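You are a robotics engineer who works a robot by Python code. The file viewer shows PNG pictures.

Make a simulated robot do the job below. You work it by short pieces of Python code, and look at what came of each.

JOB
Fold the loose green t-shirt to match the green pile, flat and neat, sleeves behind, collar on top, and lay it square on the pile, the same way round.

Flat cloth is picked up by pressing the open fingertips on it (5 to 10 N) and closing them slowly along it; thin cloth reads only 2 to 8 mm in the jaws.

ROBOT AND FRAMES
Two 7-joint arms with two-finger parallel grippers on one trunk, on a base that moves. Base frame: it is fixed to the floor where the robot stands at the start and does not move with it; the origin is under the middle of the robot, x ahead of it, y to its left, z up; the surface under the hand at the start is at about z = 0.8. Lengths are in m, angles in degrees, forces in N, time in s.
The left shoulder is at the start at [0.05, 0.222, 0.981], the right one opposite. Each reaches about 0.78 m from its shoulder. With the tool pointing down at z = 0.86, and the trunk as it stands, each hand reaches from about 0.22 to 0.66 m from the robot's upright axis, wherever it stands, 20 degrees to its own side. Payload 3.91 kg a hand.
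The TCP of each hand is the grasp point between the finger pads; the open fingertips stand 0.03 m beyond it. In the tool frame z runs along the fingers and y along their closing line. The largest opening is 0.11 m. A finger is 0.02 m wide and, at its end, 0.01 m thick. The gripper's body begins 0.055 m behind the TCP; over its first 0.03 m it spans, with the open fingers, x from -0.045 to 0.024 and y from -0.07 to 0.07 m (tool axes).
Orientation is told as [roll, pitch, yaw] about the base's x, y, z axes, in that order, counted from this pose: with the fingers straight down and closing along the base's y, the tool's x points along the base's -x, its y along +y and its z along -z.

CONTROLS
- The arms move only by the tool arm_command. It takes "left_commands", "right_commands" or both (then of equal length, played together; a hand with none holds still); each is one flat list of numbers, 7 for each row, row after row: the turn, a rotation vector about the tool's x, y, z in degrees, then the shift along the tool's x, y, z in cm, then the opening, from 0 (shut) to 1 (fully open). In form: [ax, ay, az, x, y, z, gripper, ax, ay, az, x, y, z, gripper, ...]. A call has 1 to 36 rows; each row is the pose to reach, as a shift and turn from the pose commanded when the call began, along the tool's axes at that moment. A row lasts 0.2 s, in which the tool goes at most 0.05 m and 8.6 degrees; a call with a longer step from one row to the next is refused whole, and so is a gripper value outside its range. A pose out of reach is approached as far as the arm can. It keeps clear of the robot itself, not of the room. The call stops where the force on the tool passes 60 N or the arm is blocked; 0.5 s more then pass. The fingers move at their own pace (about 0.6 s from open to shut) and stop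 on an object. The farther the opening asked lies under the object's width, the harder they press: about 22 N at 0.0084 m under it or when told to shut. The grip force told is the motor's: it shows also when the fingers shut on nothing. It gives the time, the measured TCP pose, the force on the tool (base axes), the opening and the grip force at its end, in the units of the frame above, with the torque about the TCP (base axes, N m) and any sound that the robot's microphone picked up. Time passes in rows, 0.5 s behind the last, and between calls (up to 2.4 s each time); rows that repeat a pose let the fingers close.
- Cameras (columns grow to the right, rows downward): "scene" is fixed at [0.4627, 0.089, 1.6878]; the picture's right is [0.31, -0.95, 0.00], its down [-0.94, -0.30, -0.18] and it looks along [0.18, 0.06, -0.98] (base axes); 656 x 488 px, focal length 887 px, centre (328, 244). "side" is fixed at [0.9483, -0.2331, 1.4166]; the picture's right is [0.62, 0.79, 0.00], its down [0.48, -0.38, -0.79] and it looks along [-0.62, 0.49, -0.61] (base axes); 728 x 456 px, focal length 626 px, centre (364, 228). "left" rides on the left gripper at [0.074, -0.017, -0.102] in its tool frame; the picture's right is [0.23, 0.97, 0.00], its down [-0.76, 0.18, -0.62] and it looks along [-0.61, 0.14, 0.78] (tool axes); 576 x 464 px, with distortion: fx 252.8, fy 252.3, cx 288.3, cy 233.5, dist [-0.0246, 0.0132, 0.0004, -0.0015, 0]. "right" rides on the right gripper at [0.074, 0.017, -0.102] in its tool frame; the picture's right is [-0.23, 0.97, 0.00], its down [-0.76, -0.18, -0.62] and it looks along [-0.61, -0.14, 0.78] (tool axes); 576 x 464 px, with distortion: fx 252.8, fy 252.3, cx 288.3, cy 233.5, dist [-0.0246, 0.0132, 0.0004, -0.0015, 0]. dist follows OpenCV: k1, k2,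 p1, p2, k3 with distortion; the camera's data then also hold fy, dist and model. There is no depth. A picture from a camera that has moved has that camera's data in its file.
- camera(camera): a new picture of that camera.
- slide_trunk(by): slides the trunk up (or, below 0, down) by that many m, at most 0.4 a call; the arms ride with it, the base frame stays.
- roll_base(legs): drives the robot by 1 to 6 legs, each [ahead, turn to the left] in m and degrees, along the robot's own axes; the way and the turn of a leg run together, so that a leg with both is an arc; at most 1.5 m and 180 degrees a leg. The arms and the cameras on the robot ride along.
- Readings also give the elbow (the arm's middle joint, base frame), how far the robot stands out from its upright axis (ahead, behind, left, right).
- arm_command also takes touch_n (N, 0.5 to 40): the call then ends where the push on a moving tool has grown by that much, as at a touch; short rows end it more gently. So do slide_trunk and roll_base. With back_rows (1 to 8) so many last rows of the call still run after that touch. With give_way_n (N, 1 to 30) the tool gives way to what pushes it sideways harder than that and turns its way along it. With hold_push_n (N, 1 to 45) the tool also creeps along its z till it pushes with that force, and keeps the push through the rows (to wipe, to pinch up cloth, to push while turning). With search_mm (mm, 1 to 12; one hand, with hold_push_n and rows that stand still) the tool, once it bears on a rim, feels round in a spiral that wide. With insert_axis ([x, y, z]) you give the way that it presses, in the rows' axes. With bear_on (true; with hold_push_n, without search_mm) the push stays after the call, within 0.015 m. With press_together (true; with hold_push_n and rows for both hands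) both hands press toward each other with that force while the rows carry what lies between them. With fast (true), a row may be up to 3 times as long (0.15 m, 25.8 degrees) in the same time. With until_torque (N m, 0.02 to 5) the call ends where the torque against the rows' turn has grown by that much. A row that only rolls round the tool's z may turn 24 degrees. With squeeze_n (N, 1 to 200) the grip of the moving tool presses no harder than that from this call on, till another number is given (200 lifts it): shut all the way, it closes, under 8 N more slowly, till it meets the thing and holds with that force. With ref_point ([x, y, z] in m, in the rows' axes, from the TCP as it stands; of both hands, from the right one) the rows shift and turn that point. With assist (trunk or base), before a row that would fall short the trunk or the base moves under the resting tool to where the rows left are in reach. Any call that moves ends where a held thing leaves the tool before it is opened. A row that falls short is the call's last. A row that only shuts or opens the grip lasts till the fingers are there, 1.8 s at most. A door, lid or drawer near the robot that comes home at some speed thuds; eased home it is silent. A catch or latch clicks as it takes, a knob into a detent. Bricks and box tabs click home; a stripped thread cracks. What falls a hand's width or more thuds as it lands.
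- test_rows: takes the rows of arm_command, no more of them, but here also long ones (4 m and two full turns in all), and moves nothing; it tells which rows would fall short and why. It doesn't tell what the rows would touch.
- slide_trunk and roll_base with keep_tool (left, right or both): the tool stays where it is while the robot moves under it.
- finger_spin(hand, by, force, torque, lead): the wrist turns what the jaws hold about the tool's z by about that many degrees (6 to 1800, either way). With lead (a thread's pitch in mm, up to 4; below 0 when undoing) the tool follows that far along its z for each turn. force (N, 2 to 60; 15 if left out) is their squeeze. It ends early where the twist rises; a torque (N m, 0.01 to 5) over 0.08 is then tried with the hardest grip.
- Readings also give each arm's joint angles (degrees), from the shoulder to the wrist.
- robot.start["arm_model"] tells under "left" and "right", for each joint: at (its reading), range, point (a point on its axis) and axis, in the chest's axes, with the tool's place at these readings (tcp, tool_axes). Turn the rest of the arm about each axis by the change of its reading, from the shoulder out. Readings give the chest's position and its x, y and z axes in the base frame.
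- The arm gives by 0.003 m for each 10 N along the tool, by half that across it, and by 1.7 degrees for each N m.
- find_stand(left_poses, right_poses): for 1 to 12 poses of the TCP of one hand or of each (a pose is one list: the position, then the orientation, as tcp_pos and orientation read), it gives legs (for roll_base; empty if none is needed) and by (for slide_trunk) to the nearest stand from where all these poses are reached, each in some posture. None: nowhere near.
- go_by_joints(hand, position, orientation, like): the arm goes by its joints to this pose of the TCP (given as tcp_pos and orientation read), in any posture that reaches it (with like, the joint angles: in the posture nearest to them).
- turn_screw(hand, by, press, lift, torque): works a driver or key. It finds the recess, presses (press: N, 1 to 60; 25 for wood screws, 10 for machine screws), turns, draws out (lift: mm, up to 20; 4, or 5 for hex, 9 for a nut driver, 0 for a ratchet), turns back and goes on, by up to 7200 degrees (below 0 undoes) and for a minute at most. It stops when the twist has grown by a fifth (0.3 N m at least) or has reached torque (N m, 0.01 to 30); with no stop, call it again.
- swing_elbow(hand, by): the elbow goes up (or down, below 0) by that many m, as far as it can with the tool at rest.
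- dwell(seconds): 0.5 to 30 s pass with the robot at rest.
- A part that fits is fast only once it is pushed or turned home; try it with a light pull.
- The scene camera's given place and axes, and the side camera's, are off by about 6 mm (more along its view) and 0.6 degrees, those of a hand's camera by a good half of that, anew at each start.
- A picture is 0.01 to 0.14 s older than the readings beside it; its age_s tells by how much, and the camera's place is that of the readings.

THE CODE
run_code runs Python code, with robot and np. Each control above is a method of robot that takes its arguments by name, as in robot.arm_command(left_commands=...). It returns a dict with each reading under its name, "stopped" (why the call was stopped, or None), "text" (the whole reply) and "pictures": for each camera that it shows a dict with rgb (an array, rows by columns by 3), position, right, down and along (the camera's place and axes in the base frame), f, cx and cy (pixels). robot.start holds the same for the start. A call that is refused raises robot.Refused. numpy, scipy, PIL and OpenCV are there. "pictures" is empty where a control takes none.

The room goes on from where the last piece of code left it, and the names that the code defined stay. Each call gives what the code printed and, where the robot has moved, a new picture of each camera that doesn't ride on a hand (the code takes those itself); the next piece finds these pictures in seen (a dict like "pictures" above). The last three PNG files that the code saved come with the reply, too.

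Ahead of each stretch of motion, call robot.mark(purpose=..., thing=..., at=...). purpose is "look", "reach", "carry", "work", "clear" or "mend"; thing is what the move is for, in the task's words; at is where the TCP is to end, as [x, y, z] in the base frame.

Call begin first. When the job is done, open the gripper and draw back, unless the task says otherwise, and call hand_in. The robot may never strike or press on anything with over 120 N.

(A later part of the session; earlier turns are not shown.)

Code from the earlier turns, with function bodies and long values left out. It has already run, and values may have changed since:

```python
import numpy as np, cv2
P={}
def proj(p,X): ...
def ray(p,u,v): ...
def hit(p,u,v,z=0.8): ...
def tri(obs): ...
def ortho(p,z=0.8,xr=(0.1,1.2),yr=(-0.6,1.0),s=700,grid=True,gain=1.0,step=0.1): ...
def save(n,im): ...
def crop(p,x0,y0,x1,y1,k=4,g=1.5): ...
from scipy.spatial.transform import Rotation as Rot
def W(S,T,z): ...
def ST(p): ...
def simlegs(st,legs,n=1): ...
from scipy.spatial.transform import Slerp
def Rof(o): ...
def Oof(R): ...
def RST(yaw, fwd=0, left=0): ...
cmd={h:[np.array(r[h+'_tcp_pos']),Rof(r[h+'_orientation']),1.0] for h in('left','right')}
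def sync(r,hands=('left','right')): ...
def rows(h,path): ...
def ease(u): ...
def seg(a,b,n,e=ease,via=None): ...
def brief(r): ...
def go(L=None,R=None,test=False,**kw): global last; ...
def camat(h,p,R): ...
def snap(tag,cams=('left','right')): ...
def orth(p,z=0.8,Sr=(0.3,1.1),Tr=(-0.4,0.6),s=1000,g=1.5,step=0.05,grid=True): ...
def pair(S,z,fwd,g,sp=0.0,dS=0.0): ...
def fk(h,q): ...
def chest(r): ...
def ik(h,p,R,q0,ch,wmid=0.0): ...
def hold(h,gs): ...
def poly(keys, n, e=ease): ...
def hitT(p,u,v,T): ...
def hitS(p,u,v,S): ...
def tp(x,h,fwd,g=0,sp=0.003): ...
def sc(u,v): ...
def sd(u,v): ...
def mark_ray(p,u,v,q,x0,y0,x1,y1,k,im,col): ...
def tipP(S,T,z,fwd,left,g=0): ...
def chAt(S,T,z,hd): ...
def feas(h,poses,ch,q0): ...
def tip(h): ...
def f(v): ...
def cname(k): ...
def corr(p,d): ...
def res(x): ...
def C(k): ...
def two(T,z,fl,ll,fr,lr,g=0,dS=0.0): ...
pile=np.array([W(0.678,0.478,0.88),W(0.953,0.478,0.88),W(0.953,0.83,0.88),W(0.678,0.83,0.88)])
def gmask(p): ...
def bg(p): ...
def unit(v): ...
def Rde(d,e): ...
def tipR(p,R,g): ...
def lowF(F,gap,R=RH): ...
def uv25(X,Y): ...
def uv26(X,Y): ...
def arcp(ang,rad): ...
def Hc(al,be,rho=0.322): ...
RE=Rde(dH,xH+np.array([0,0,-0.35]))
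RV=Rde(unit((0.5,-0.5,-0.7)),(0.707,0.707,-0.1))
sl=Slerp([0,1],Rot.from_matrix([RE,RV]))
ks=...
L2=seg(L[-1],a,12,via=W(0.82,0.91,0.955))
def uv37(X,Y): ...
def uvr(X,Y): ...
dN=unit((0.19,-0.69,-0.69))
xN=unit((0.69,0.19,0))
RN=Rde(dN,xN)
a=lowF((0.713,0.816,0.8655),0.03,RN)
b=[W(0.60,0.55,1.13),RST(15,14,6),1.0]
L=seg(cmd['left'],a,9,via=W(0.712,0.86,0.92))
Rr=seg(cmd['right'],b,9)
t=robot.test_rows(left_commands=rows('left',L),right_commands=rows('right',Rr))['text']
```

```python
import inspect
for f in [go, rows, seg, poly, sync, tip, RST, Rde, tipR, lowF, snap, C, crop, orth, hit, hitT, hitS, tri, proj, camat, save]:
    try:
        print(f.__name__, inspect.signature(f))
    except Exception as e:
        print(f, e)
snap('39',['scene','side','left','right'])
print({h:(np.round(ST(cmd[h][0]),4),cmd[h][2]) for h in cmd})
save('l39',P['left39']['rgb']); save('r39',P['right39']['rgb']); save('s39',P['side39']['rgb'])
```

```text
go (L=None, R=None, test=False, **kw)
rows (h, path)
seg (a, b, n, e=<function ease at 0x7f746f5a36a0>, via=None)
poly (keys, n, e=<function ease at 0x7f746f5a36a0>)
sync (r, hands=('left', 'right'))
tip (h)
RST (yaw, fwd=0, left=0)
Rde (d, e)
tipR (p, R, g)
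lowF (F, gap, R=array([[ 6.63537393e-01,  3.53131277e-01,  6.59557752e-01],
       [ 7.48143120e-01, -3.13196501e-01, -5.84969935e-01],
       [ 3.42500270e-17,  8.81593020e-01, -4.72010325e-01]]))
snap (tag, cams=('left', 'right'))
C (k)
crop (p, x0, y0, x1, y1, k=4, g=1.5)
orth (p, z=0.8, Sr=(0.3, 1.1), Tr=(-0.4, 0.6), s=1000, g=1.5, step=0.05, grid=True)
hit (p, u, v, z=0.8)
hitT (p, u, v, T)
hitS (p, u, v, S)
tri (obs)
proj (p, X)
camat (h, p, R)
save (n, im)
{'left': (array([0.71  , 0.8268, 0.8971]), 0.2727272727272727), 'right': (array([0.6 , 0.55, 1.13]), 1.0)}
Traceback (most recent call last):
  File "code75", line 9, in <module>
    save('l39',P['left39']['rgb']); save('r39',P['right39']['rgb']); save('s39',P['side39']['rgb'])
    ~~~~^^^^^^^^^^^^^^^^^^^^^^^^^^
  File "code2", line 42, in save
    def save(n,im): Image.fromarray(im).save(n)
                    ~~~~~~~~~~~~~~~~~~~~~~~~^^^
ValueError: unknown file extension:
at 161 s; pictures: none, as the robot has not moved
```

```python
save('l39.png',cv2.resize(P['left39']['rgb'],None,fx=2,fy=2,interpolation=cv2.INTER_CUBIC)); save('r39.png',cv2.resize(P['right39']['rgb'],None,fx=2,fy=2,interpolation=cv2.INTER_CUBIC)); save('s39.png',cv2.resize(P['side39']['rgb'],None,fx=1.5,fy=1.5,interpolation=cv2.INTER_CUBIC))
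print(tip('left'))
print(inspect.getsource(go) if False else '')
print(RN, dN, xN)
```

```text
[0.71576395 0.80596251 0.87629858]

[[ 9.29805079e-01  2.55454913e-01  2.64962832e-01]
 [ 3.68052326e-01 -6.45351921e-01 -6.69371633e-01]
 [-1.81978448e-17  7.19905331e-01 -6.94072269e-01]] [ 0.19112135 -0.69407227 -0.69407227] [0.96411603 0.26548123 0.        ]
at 161 s; pictures: l39.png, r39.png, s39.png
```

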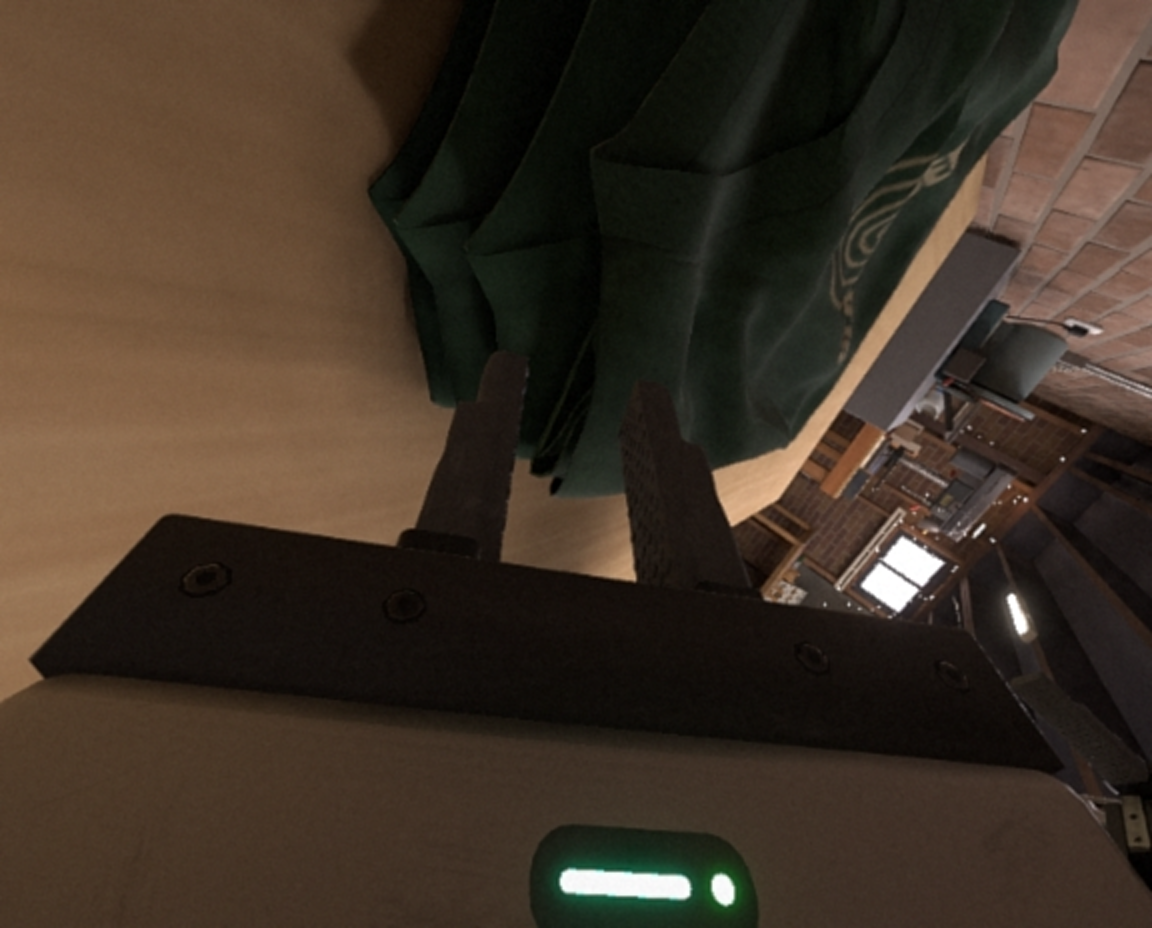

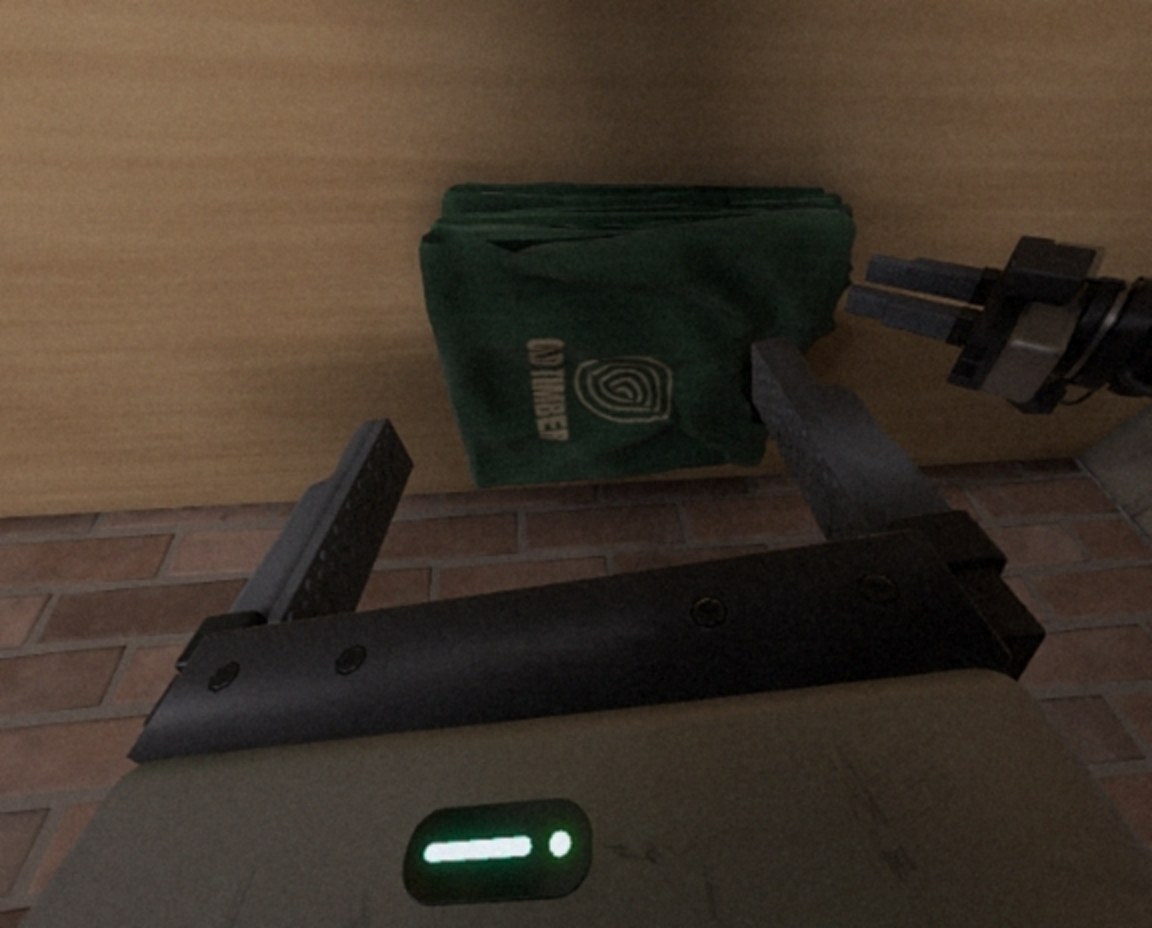

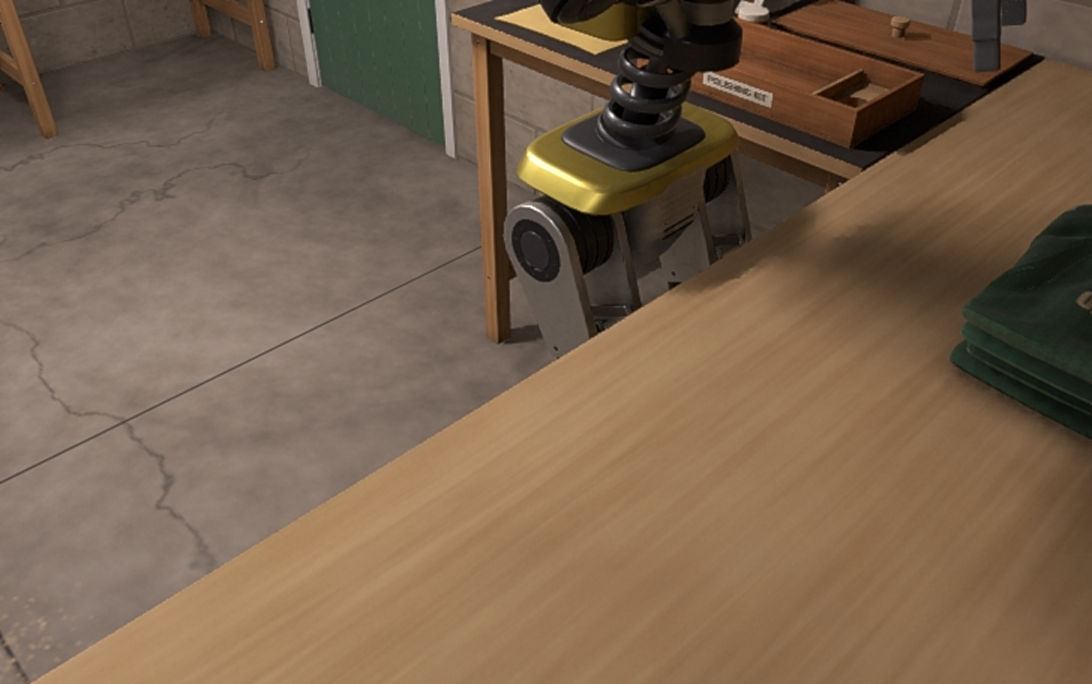

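```python
p=C('left39')
im=crop(p,200,40,400,270,k=5,g=2.0).copy()
for F,col in [((0.713,0.816,0.8655),(255,0,0)),((0.717,0.795,0.8655),(255,255,0)),((0.73,0.80,0.866),(0,255,255)),((0.715,0.799,0.871),(0,255,255)),((0.705,0.794,0.873),(0,255,255)),((0.715,0.785,0.857),(255,0,255))]:
    uv=proj(p,W(*F)); uv=np.array(uv).ravel()
    cv2.circle(im,(int((uv[0]-200)*5),int((uv[1]-40)*5)),4,col,-1)
save('a.png',im)
p=C('right39')
save('b.png',crop(p,195,70,470,260,k=4,g=1.8))
save('c.png',orth(p,0.87,(0.62,1.0),(0.42,0.88),2200,g=1.8))
```

```text
at 161 s; pictures: a.png, b.png, c.png
```

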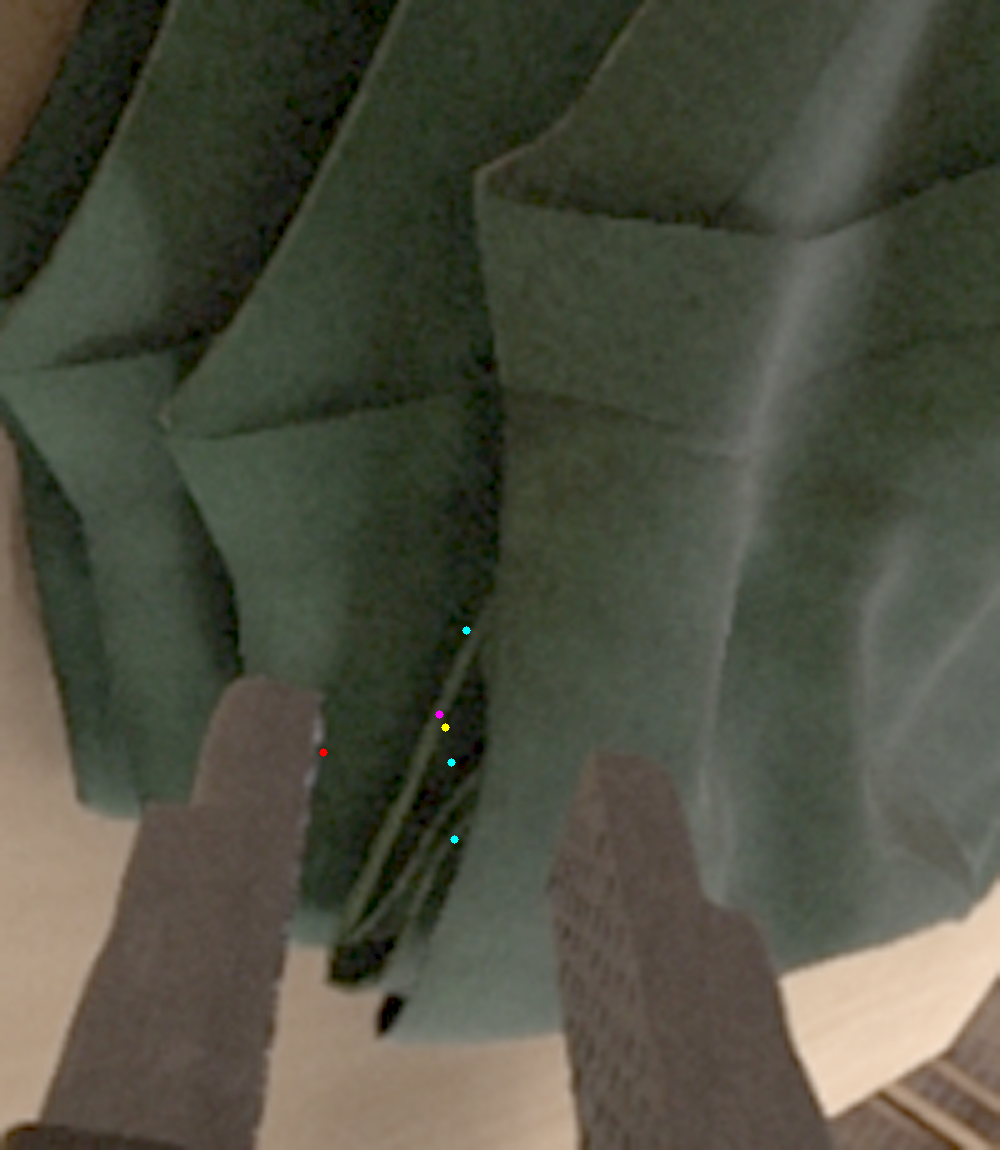

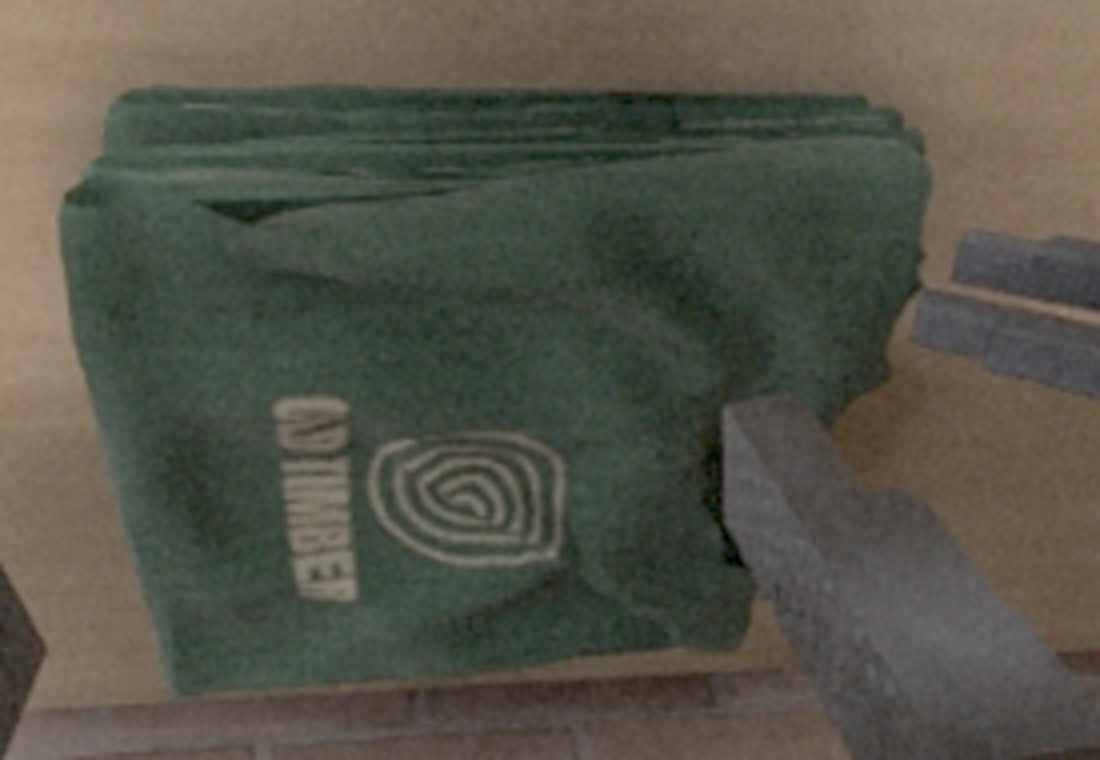

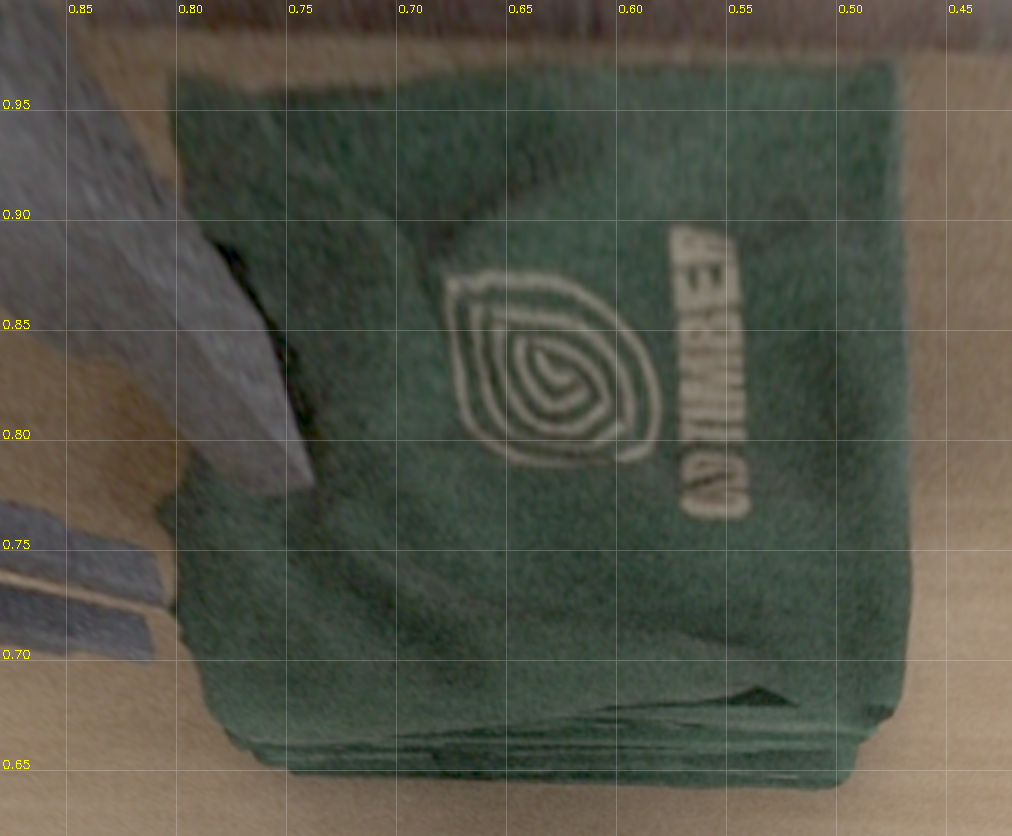

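```python
pl=C('left39'); pr=C('right39')
imr=crop(pr,395,85,455,185,k=10,g=1.8).copy()
cols=[(255,0,0),(255,255,0),(0,255,255),(255,0,255),(255,255,255)]
for (cx,cy) in [(478,180),(500,400),(496,580),(487,760),(470,850),(440,945),(392,1030)]:
    u,v=200+cx/5,40+cy/5
    out=[]
    for i,T in enumerate([0.78,0.79,0.80,0.81,0.82]):
        X=hitT(pl,u,v,T)
        X=np.array(X)
        out.append(np.round(X,4))
        uv=np.array(proj(pr,W(*X))).ravel()
        cv2.circle(imr,(int((uv[0]-395)*10),int((uv[1]-85)*10)),3,cols[i],-1)
    print((cx,cy),out)
save('a.png',imr)
```

```text
(478, 180) [array([0.7772, 0.78  , 0.8254]), array([0.7758, 0.79  , 0.8341]), array([0.7745, 0.8   , 0.8429]), array([0.7732, 0.81  , 0.8516]), array([0.7718, 0.82  , 0.8603])]
(500, 400) [array([0.7541, 0.78  , 0.8424]), array([0.7544, 0.79  , 0.85  ]), array([0.7546, 0.8   , 0.8576]), array([0.7549, 0.81  , 0.8652]), array([0.7551, 0.82  , 0.8727])]
(496, 580) [array([0.7336, 0.78  , 0.8533]), array([0.7352, 0.79  , 0.8602]), array([0.7369, 0.8   , 0.867 ]), array([0.7385, 0.81  , 0.8738]), array([0.7402, 0.82  , 0.8807])]
(487, 760) [array([0.7118, 0.78  , 0.864 ]), array([0.715 , 0.79  , 0.8701]), array([0.7181, 0.8   , 0.8762]), array([0.7212, 0.81  , 0.8823]), array([0.7244, 0.82  , 0.8884])]
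(470, 850) [array([0.6995, 0.78  , 0.8676]), array([0.7035, 0.79  , 0.8735]), array([0.7075, 0.8   , 0.8793]), array([0.7114, 0.81  , 0.8852]), array([0.7154, 0.82  , 0.891 ])]
(440, 945) [array([0.6848, 0.78  , 0.8698]), array([0.6897, 0.79  , 0.8755]), array([0.6947, 0.8   , 0.8812]), array([0.6997, 0.81  , 0.8869]), array([0.7047, 0.82  , 0.8927])]
(392, 1030) [array([0.6685, 0.78  , 0.8686]), array([0.6746, 0.79  , 0.8744]), array([0.6807, 0.8   , 0.8802]), array([0.6868, 0.81  , 0.886 ]), array([0.6929, 0.82  , 0.8918])]
at 161 s; pictures: a.png
```

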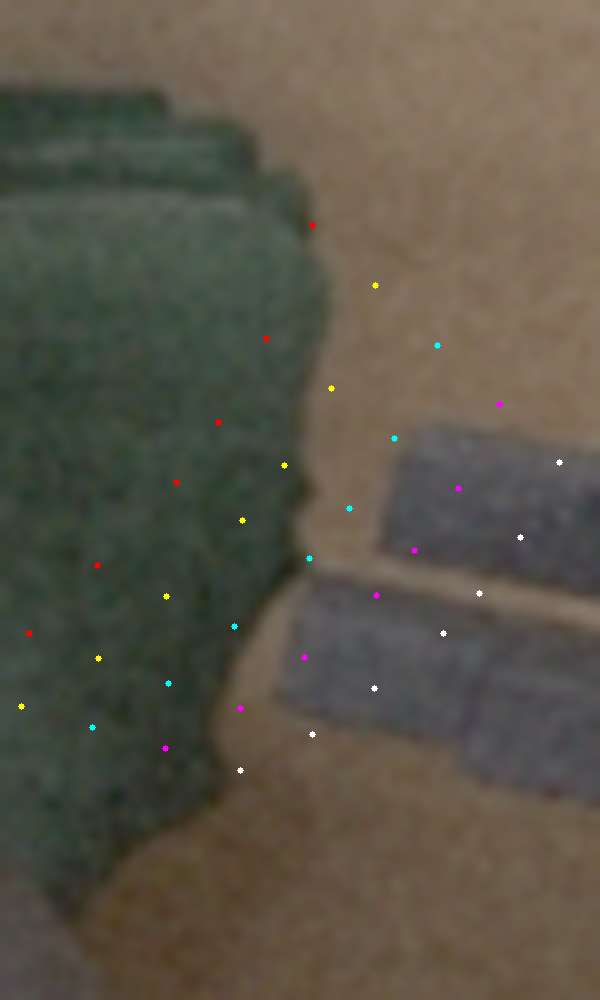

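```python
a=list(cmd['left']); b=lowF((0.717,0.787,0.8657),0.03,RN)
path=seg(a,b,4)
for g in [0.21,0.13,0.0,0.0,0.0]:
    path.append([b[0].copy(),b[1].copy(),g])
print(robot.test_rows(left_commands=rows('left',path))['text'][:400])
robot.mark(purpose='mend',thing="near shoulder of the green t-shirt",at=[float(x) for x in b[0]])
r=go(L=path)
print(r['text'][:900])
snap('40')
print(tip('left'))
save('a.png',crop(C('left40'),170,20,420,280,k=4,g=2.0))
save('b.png',crop(C('right40'),195,70,470,260,k=4,g=1.8))
```

```text
every row is in reach
t 168.2 stopped None
  left ST [0.7132 0.7982 0.8975] o [45.9, 0.0, -158.7] F [-1.3  1.6  1.4] gap 0.0053 gf 3.4 q [71.5, 72.0, -95.1, 91.5, -46.3, 49.6, 7.3] elb [0.422 1.002 1.142]
  right ST [0.5998 0.5498 1.1299] o [2.2, -15.2, 20.1] F [-1.3  0.4 -1.8] gap 0.1099 gf 0.0 q [138.1, 8.9, -105.7, 111.4, -61.2, 65.1, -99.7] elb [0.532 0.255 1.396]
  chest [0.275 0.5   1.179] [0.215, 0.5243, 7.2]
time_s: 168.2
left_tcp_pos: [0.6228, 0.8706, 0.8975]
left_orientation: [45.9, 0.0, -158.7]
left_contact_force: [-1.5, 1.4, 1.4]
left_mean force: [-1.53, 1.44, 1.46]
left_wrist_torque: [-0.14, 0.17, 0.01]
left_finger_gap: 0.0053
left_grasp_force: 3.4
left_joint angles: [71.5, 72.0, -95.1, 91.5, -46.3, 49.6, 7.3]
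left_elbow: [0.311, 1.042, 1.142]
right_tcp_pos: [0.5369, 0.6114, 1.1299]
right_orientation: [2.2, -15.2, 20.1]
right_contact_force: [-1.3, 0.3, -1.8]
right_mean force: [-1.38, 0.3, -1.77]
right_wrist_torque: [-0.19, -0.16, -0.01]
right_finger_gap: 0.1099
right_grasp_force: 0.0
right_joint angles: [138.1, 8.9, -105.7, 111.4, -61.2, 65.1, -99.7]
right_elbow: [0.501, 0.311, 1.396]
left joints allow a turn about the tool's z of: [180.0, -180.0]
trunk travel left (down, up): [-0.421, 0.061]
robot x, y, heading: [0.215, 0.5243, 7.2]
stands out: [0.52, 0.29, 0.56, 0.31]
chest position: 
[0.71976395 0.77696251 0.87649858]
at 168 s; pictures: scene, side, a.png, b.png
```

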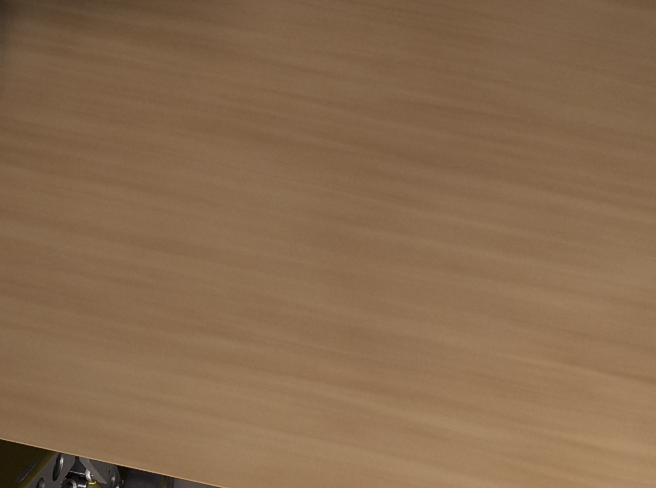

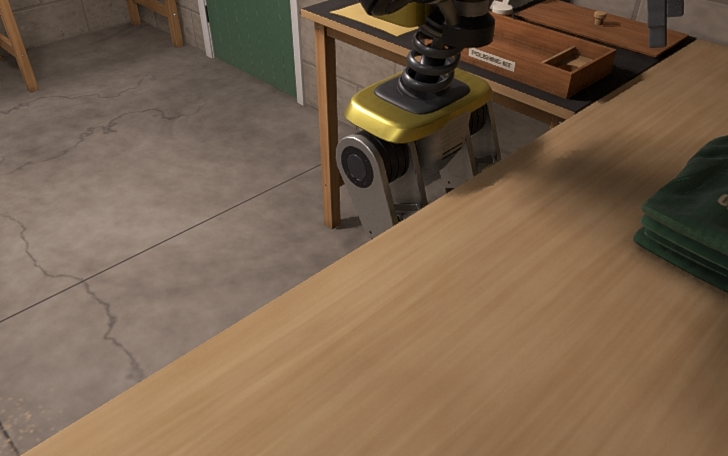

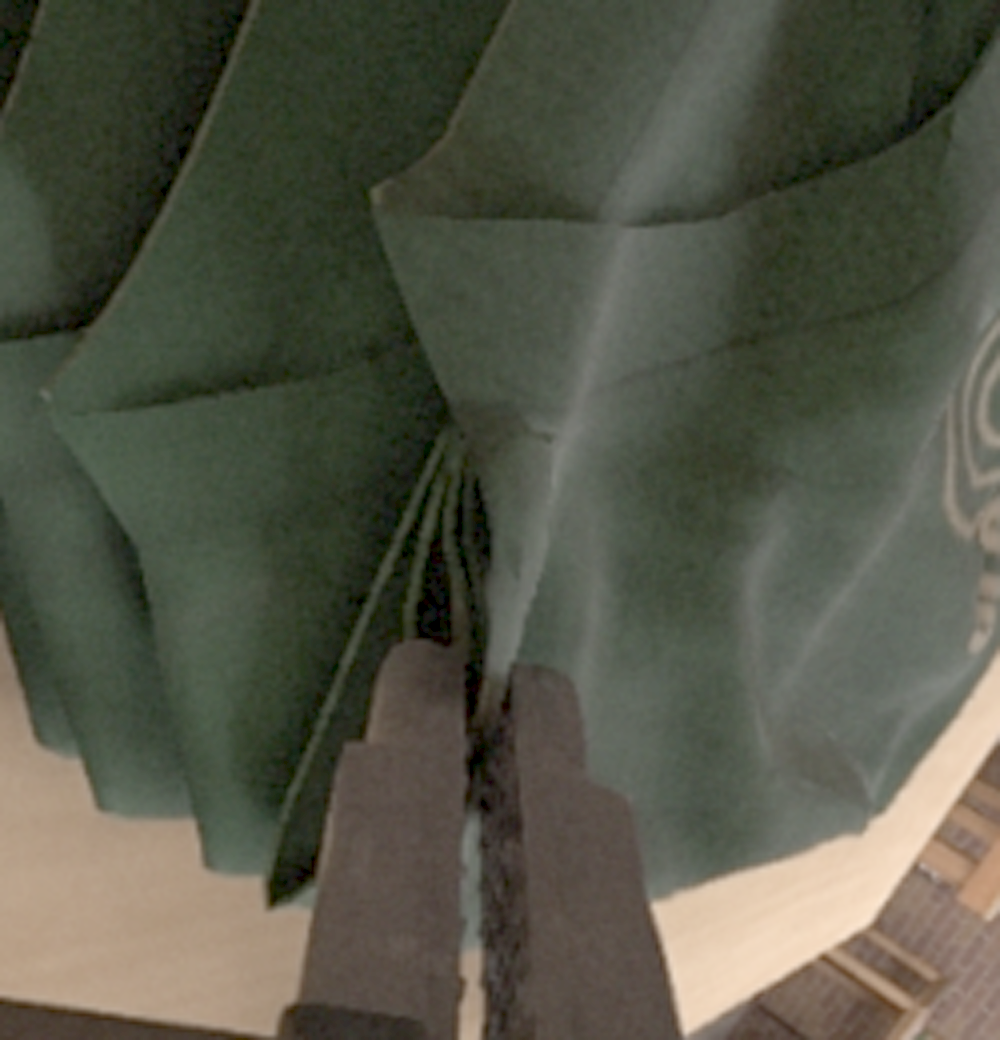

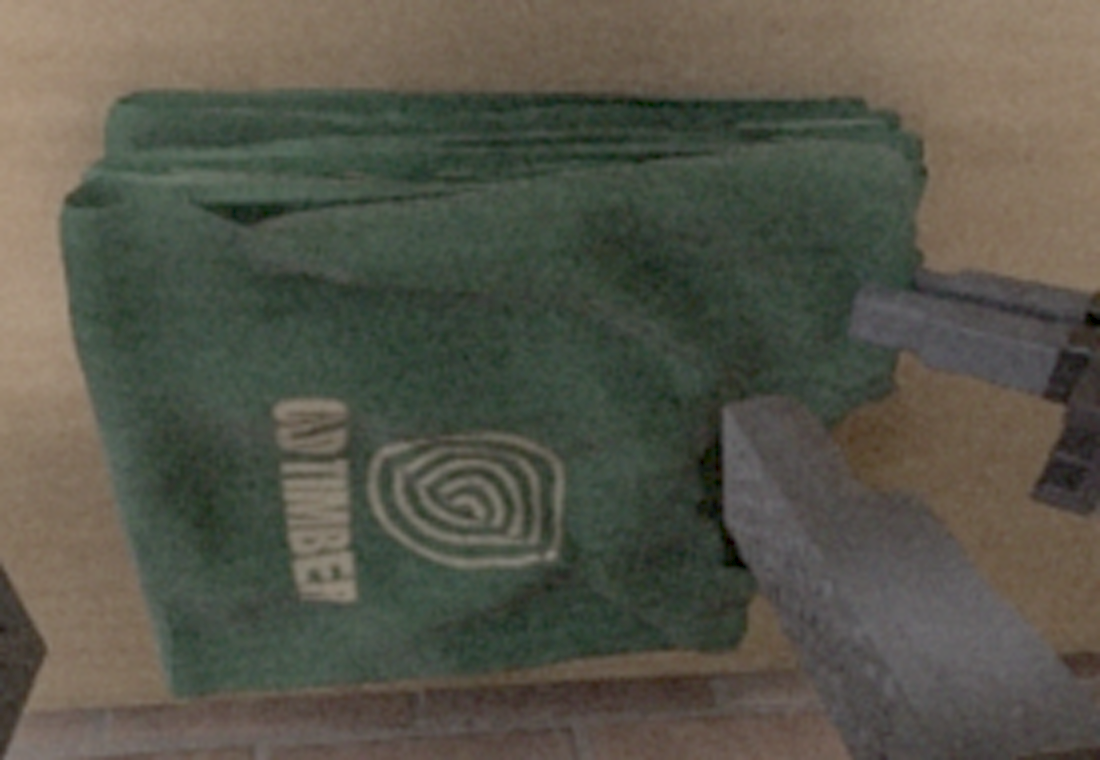

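```python
r=robot.camera(camera='left')
print({k:v for k,v in r.items() if k not in('pictures','text')})
snap('40')
save('a.png',crop(C('left40'),230,110,330,250,k=8,g=2.4))
save('b.png',crop(C('left39'),245,130,345,270,k=8,g=2.4))
```

```text
{'stopped': None, 'taken': ''}
at 168 s; pictures: a.png, b.png
```

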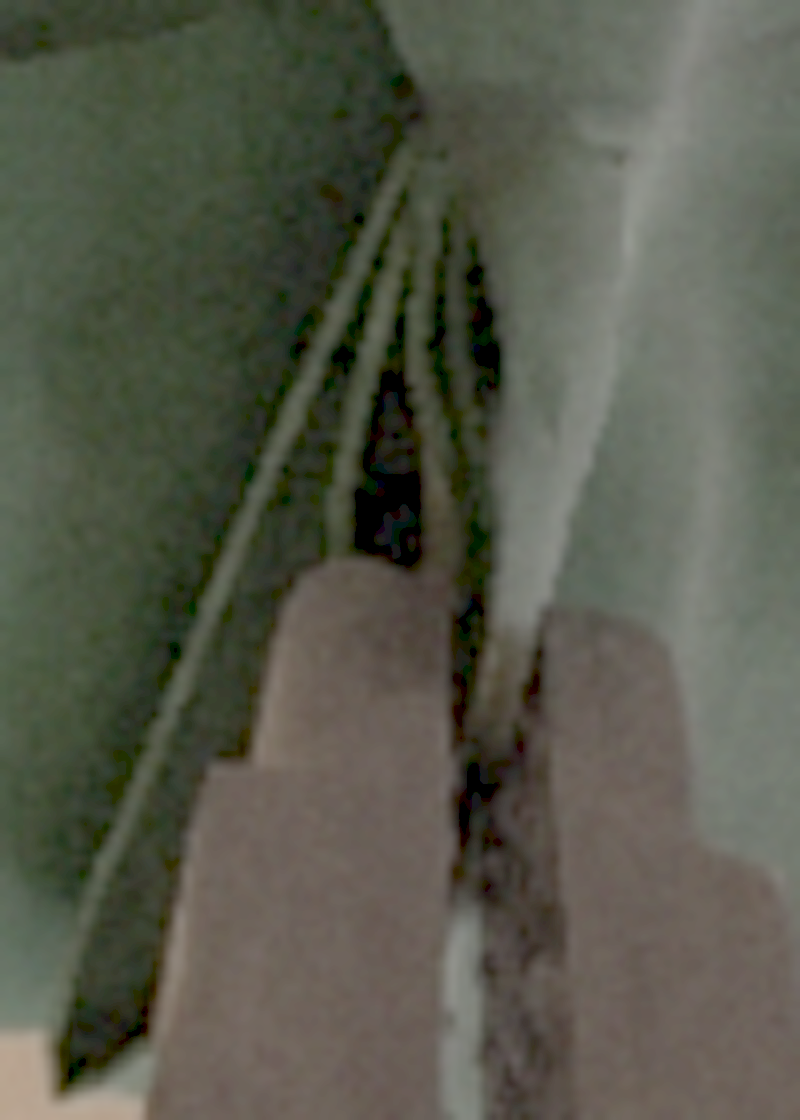

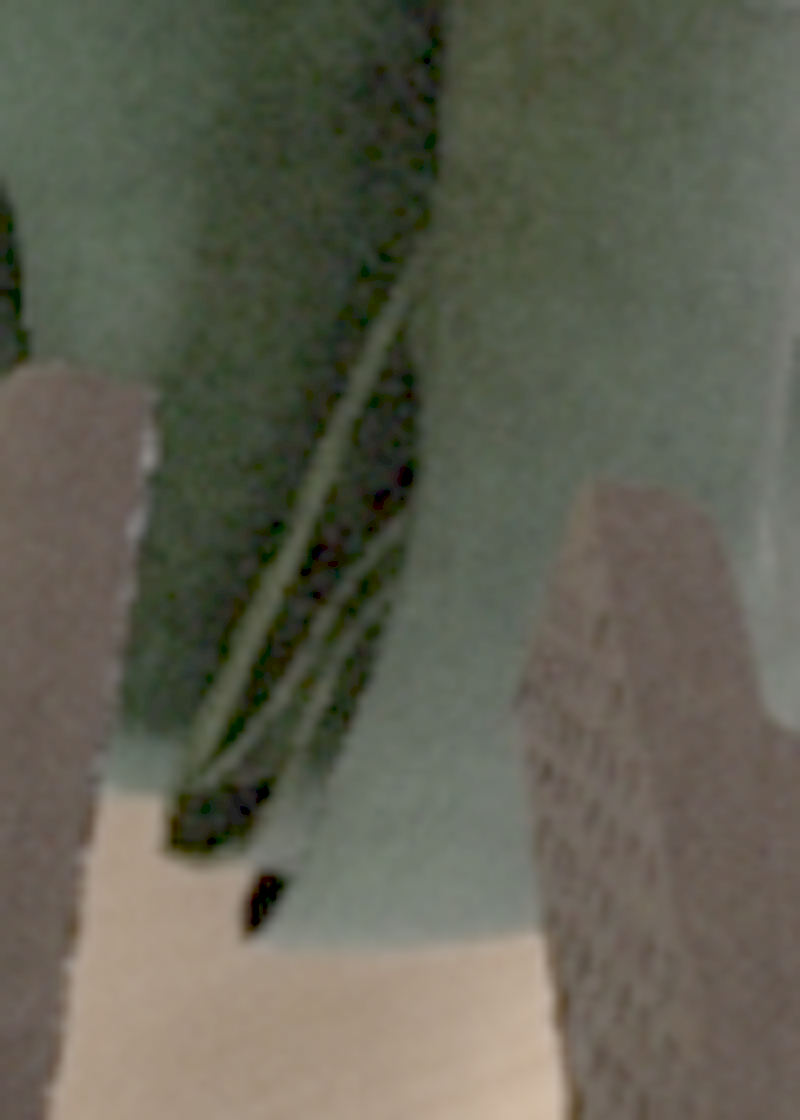

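```python
a=list(cmd['left']); b=tipR((0.719,0.776,0.897),RN,0.0)
path=seg(a,b,3)
robot.mark(purpose='mend',thing="near shoulder of the green t-shirt",at=[float(x) for x in b[0]])
r=go(L=path)
snap('41')
print(tip('left'))
save('a.png',crop(C('left41'),170,20,420,280,k=4,g=2.2))
save('b.png',crop(C('left41'),210,110,330,270,k=7,g=2.4))
```

```text
t 169.5 stopped None
  left ST [0.7123 0.7969 0.9183] o [45.9, 0.1, -158.6] F [-1.5  1.6  1.7] gap 0.0053 gf 2.8 q [77.3, 73.5, -98.7, 93.8, -46.2, 50.3, 9.6] elb [0.417 1.005 1.153]
  right ST [0.5999 0.5497 1.13  ] o [2.2, -15.2, 20.1] F [-1.4  0.4 -1.8] gap 0.1099 gf 0.0 q [138.1, 8.9, -105.7, 111.5, -61.2, 65.0, -99.7] elb [0.532 0.255 1.396]
  chest [0.275 0.5   1.179] [0.215, 0.5243, 7.2]
[0.719 0.776 0.897]
at 170 s; pictures: scene, side, a.png, b.png
```

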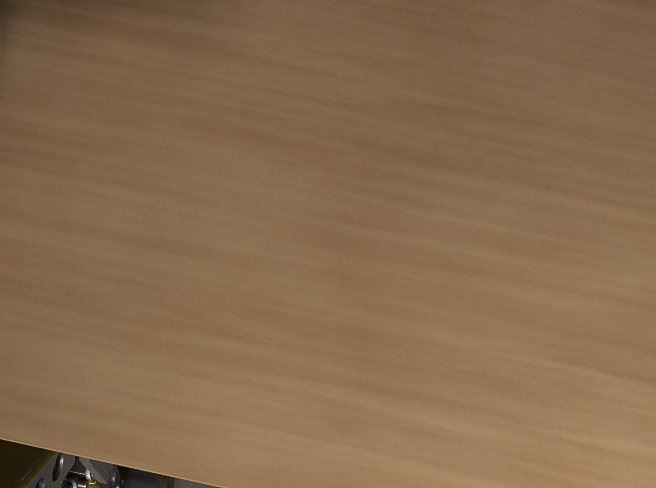

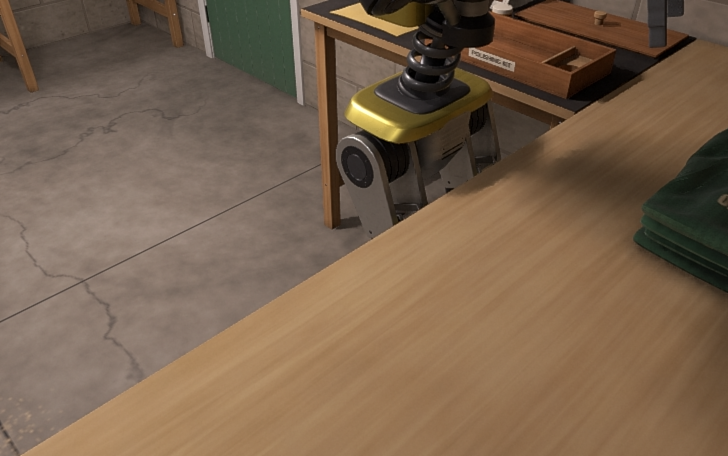

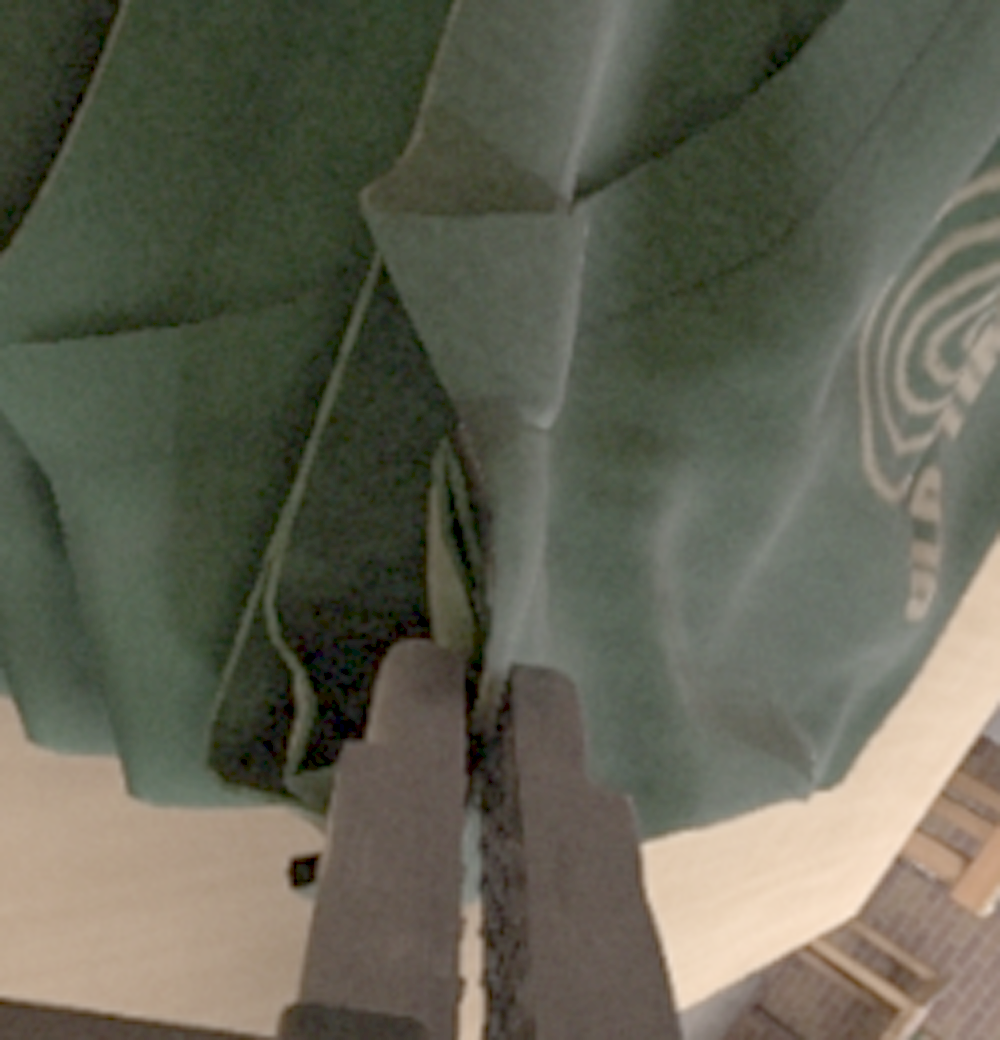

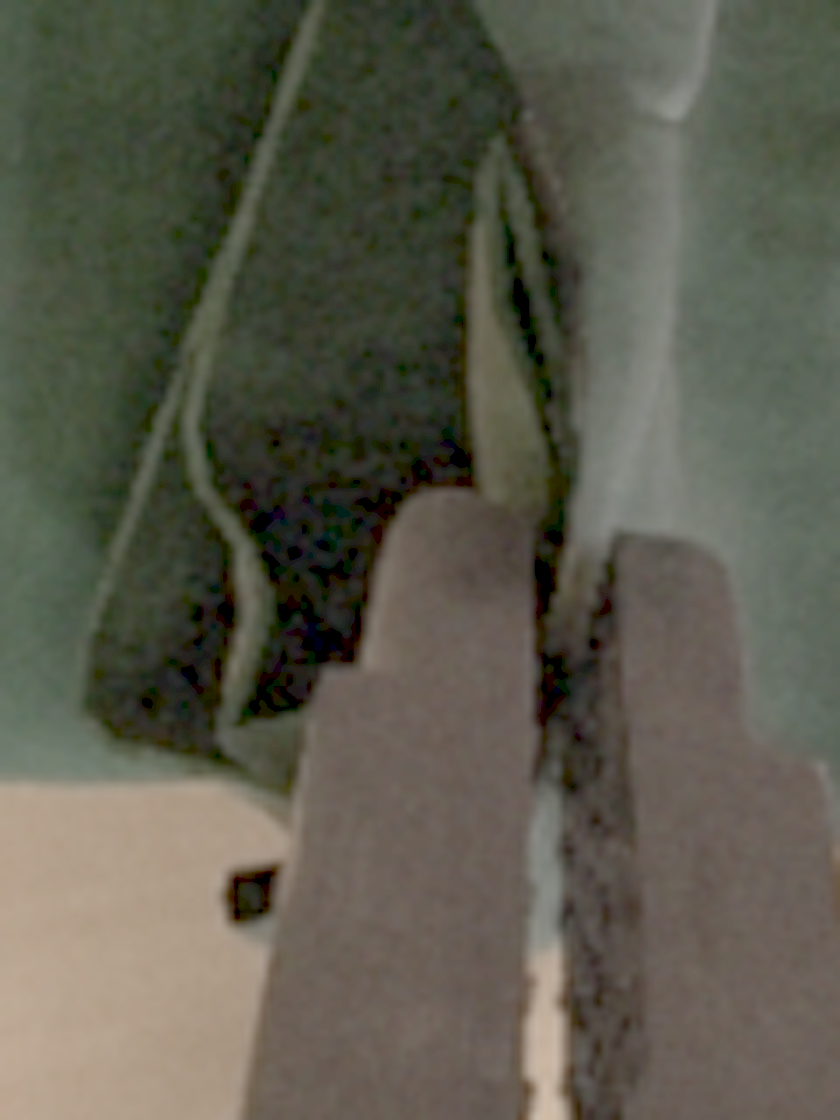

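```python
a=list(cmd['left']); b=tipR((0.720,0.779,0.878),RN,0.0)
path=seg(a,b,3)
c=lowF((0.717,0.789,0.8665),0.03,RN)
d=lowF((0.7165,0.797,0.8675),0.03,RN)
path+= [[b[0].copy(),RN,0.14],[c[0].copy(),RN,c[2]],[c[0].copy(),RN,c[2]]]+seg(c,d,2)
robot.mark(purpose='mend',thing="near shoulder of the green t-shirt",at=[float(x) for x in d[0]])
r=go(L=path)
snap('42')
print(tip('left'))
save('a.png',crop(C('left42'),170,20,420,280,k=4,g=2.2))
save('b.png',crop(C('left42'),225,110,345,270,k=7,g=2.4))
save('c.png',crop(C('right42'),195,70,470,260,k=4,g=1.8))
```

```text
t 171.7 stopped None
  left ST [0.7125 0.8086 0.8993] o [45.9, 0.0, -158.7] F [-1.5  1.1  1.9] gap 0.0301 gf 0.0 q [74.2, 72.6, -98.3, 90.3, -44.0, 50.5, 4.9] elb [0.42  1.004 1.147]
  right ST [0.5998 0.5498 1.1299] o [2.2, -15.2, 20.1] F [-1.4  0.4 -1.8] gap 0.1099 gf 0.2 q [138.1, 8.9, -105.7, 111.5, -61.2, 65.0, -99.7] elb [0.532 0.255 1.396]
  chest [0.275 0.5   1.179] [0.215, 0.5243, 7.2]
[0.71926395 0.78696251 0.87829858]
at 172 s; pictures: scene, side, a.png, b.png, c.png
```

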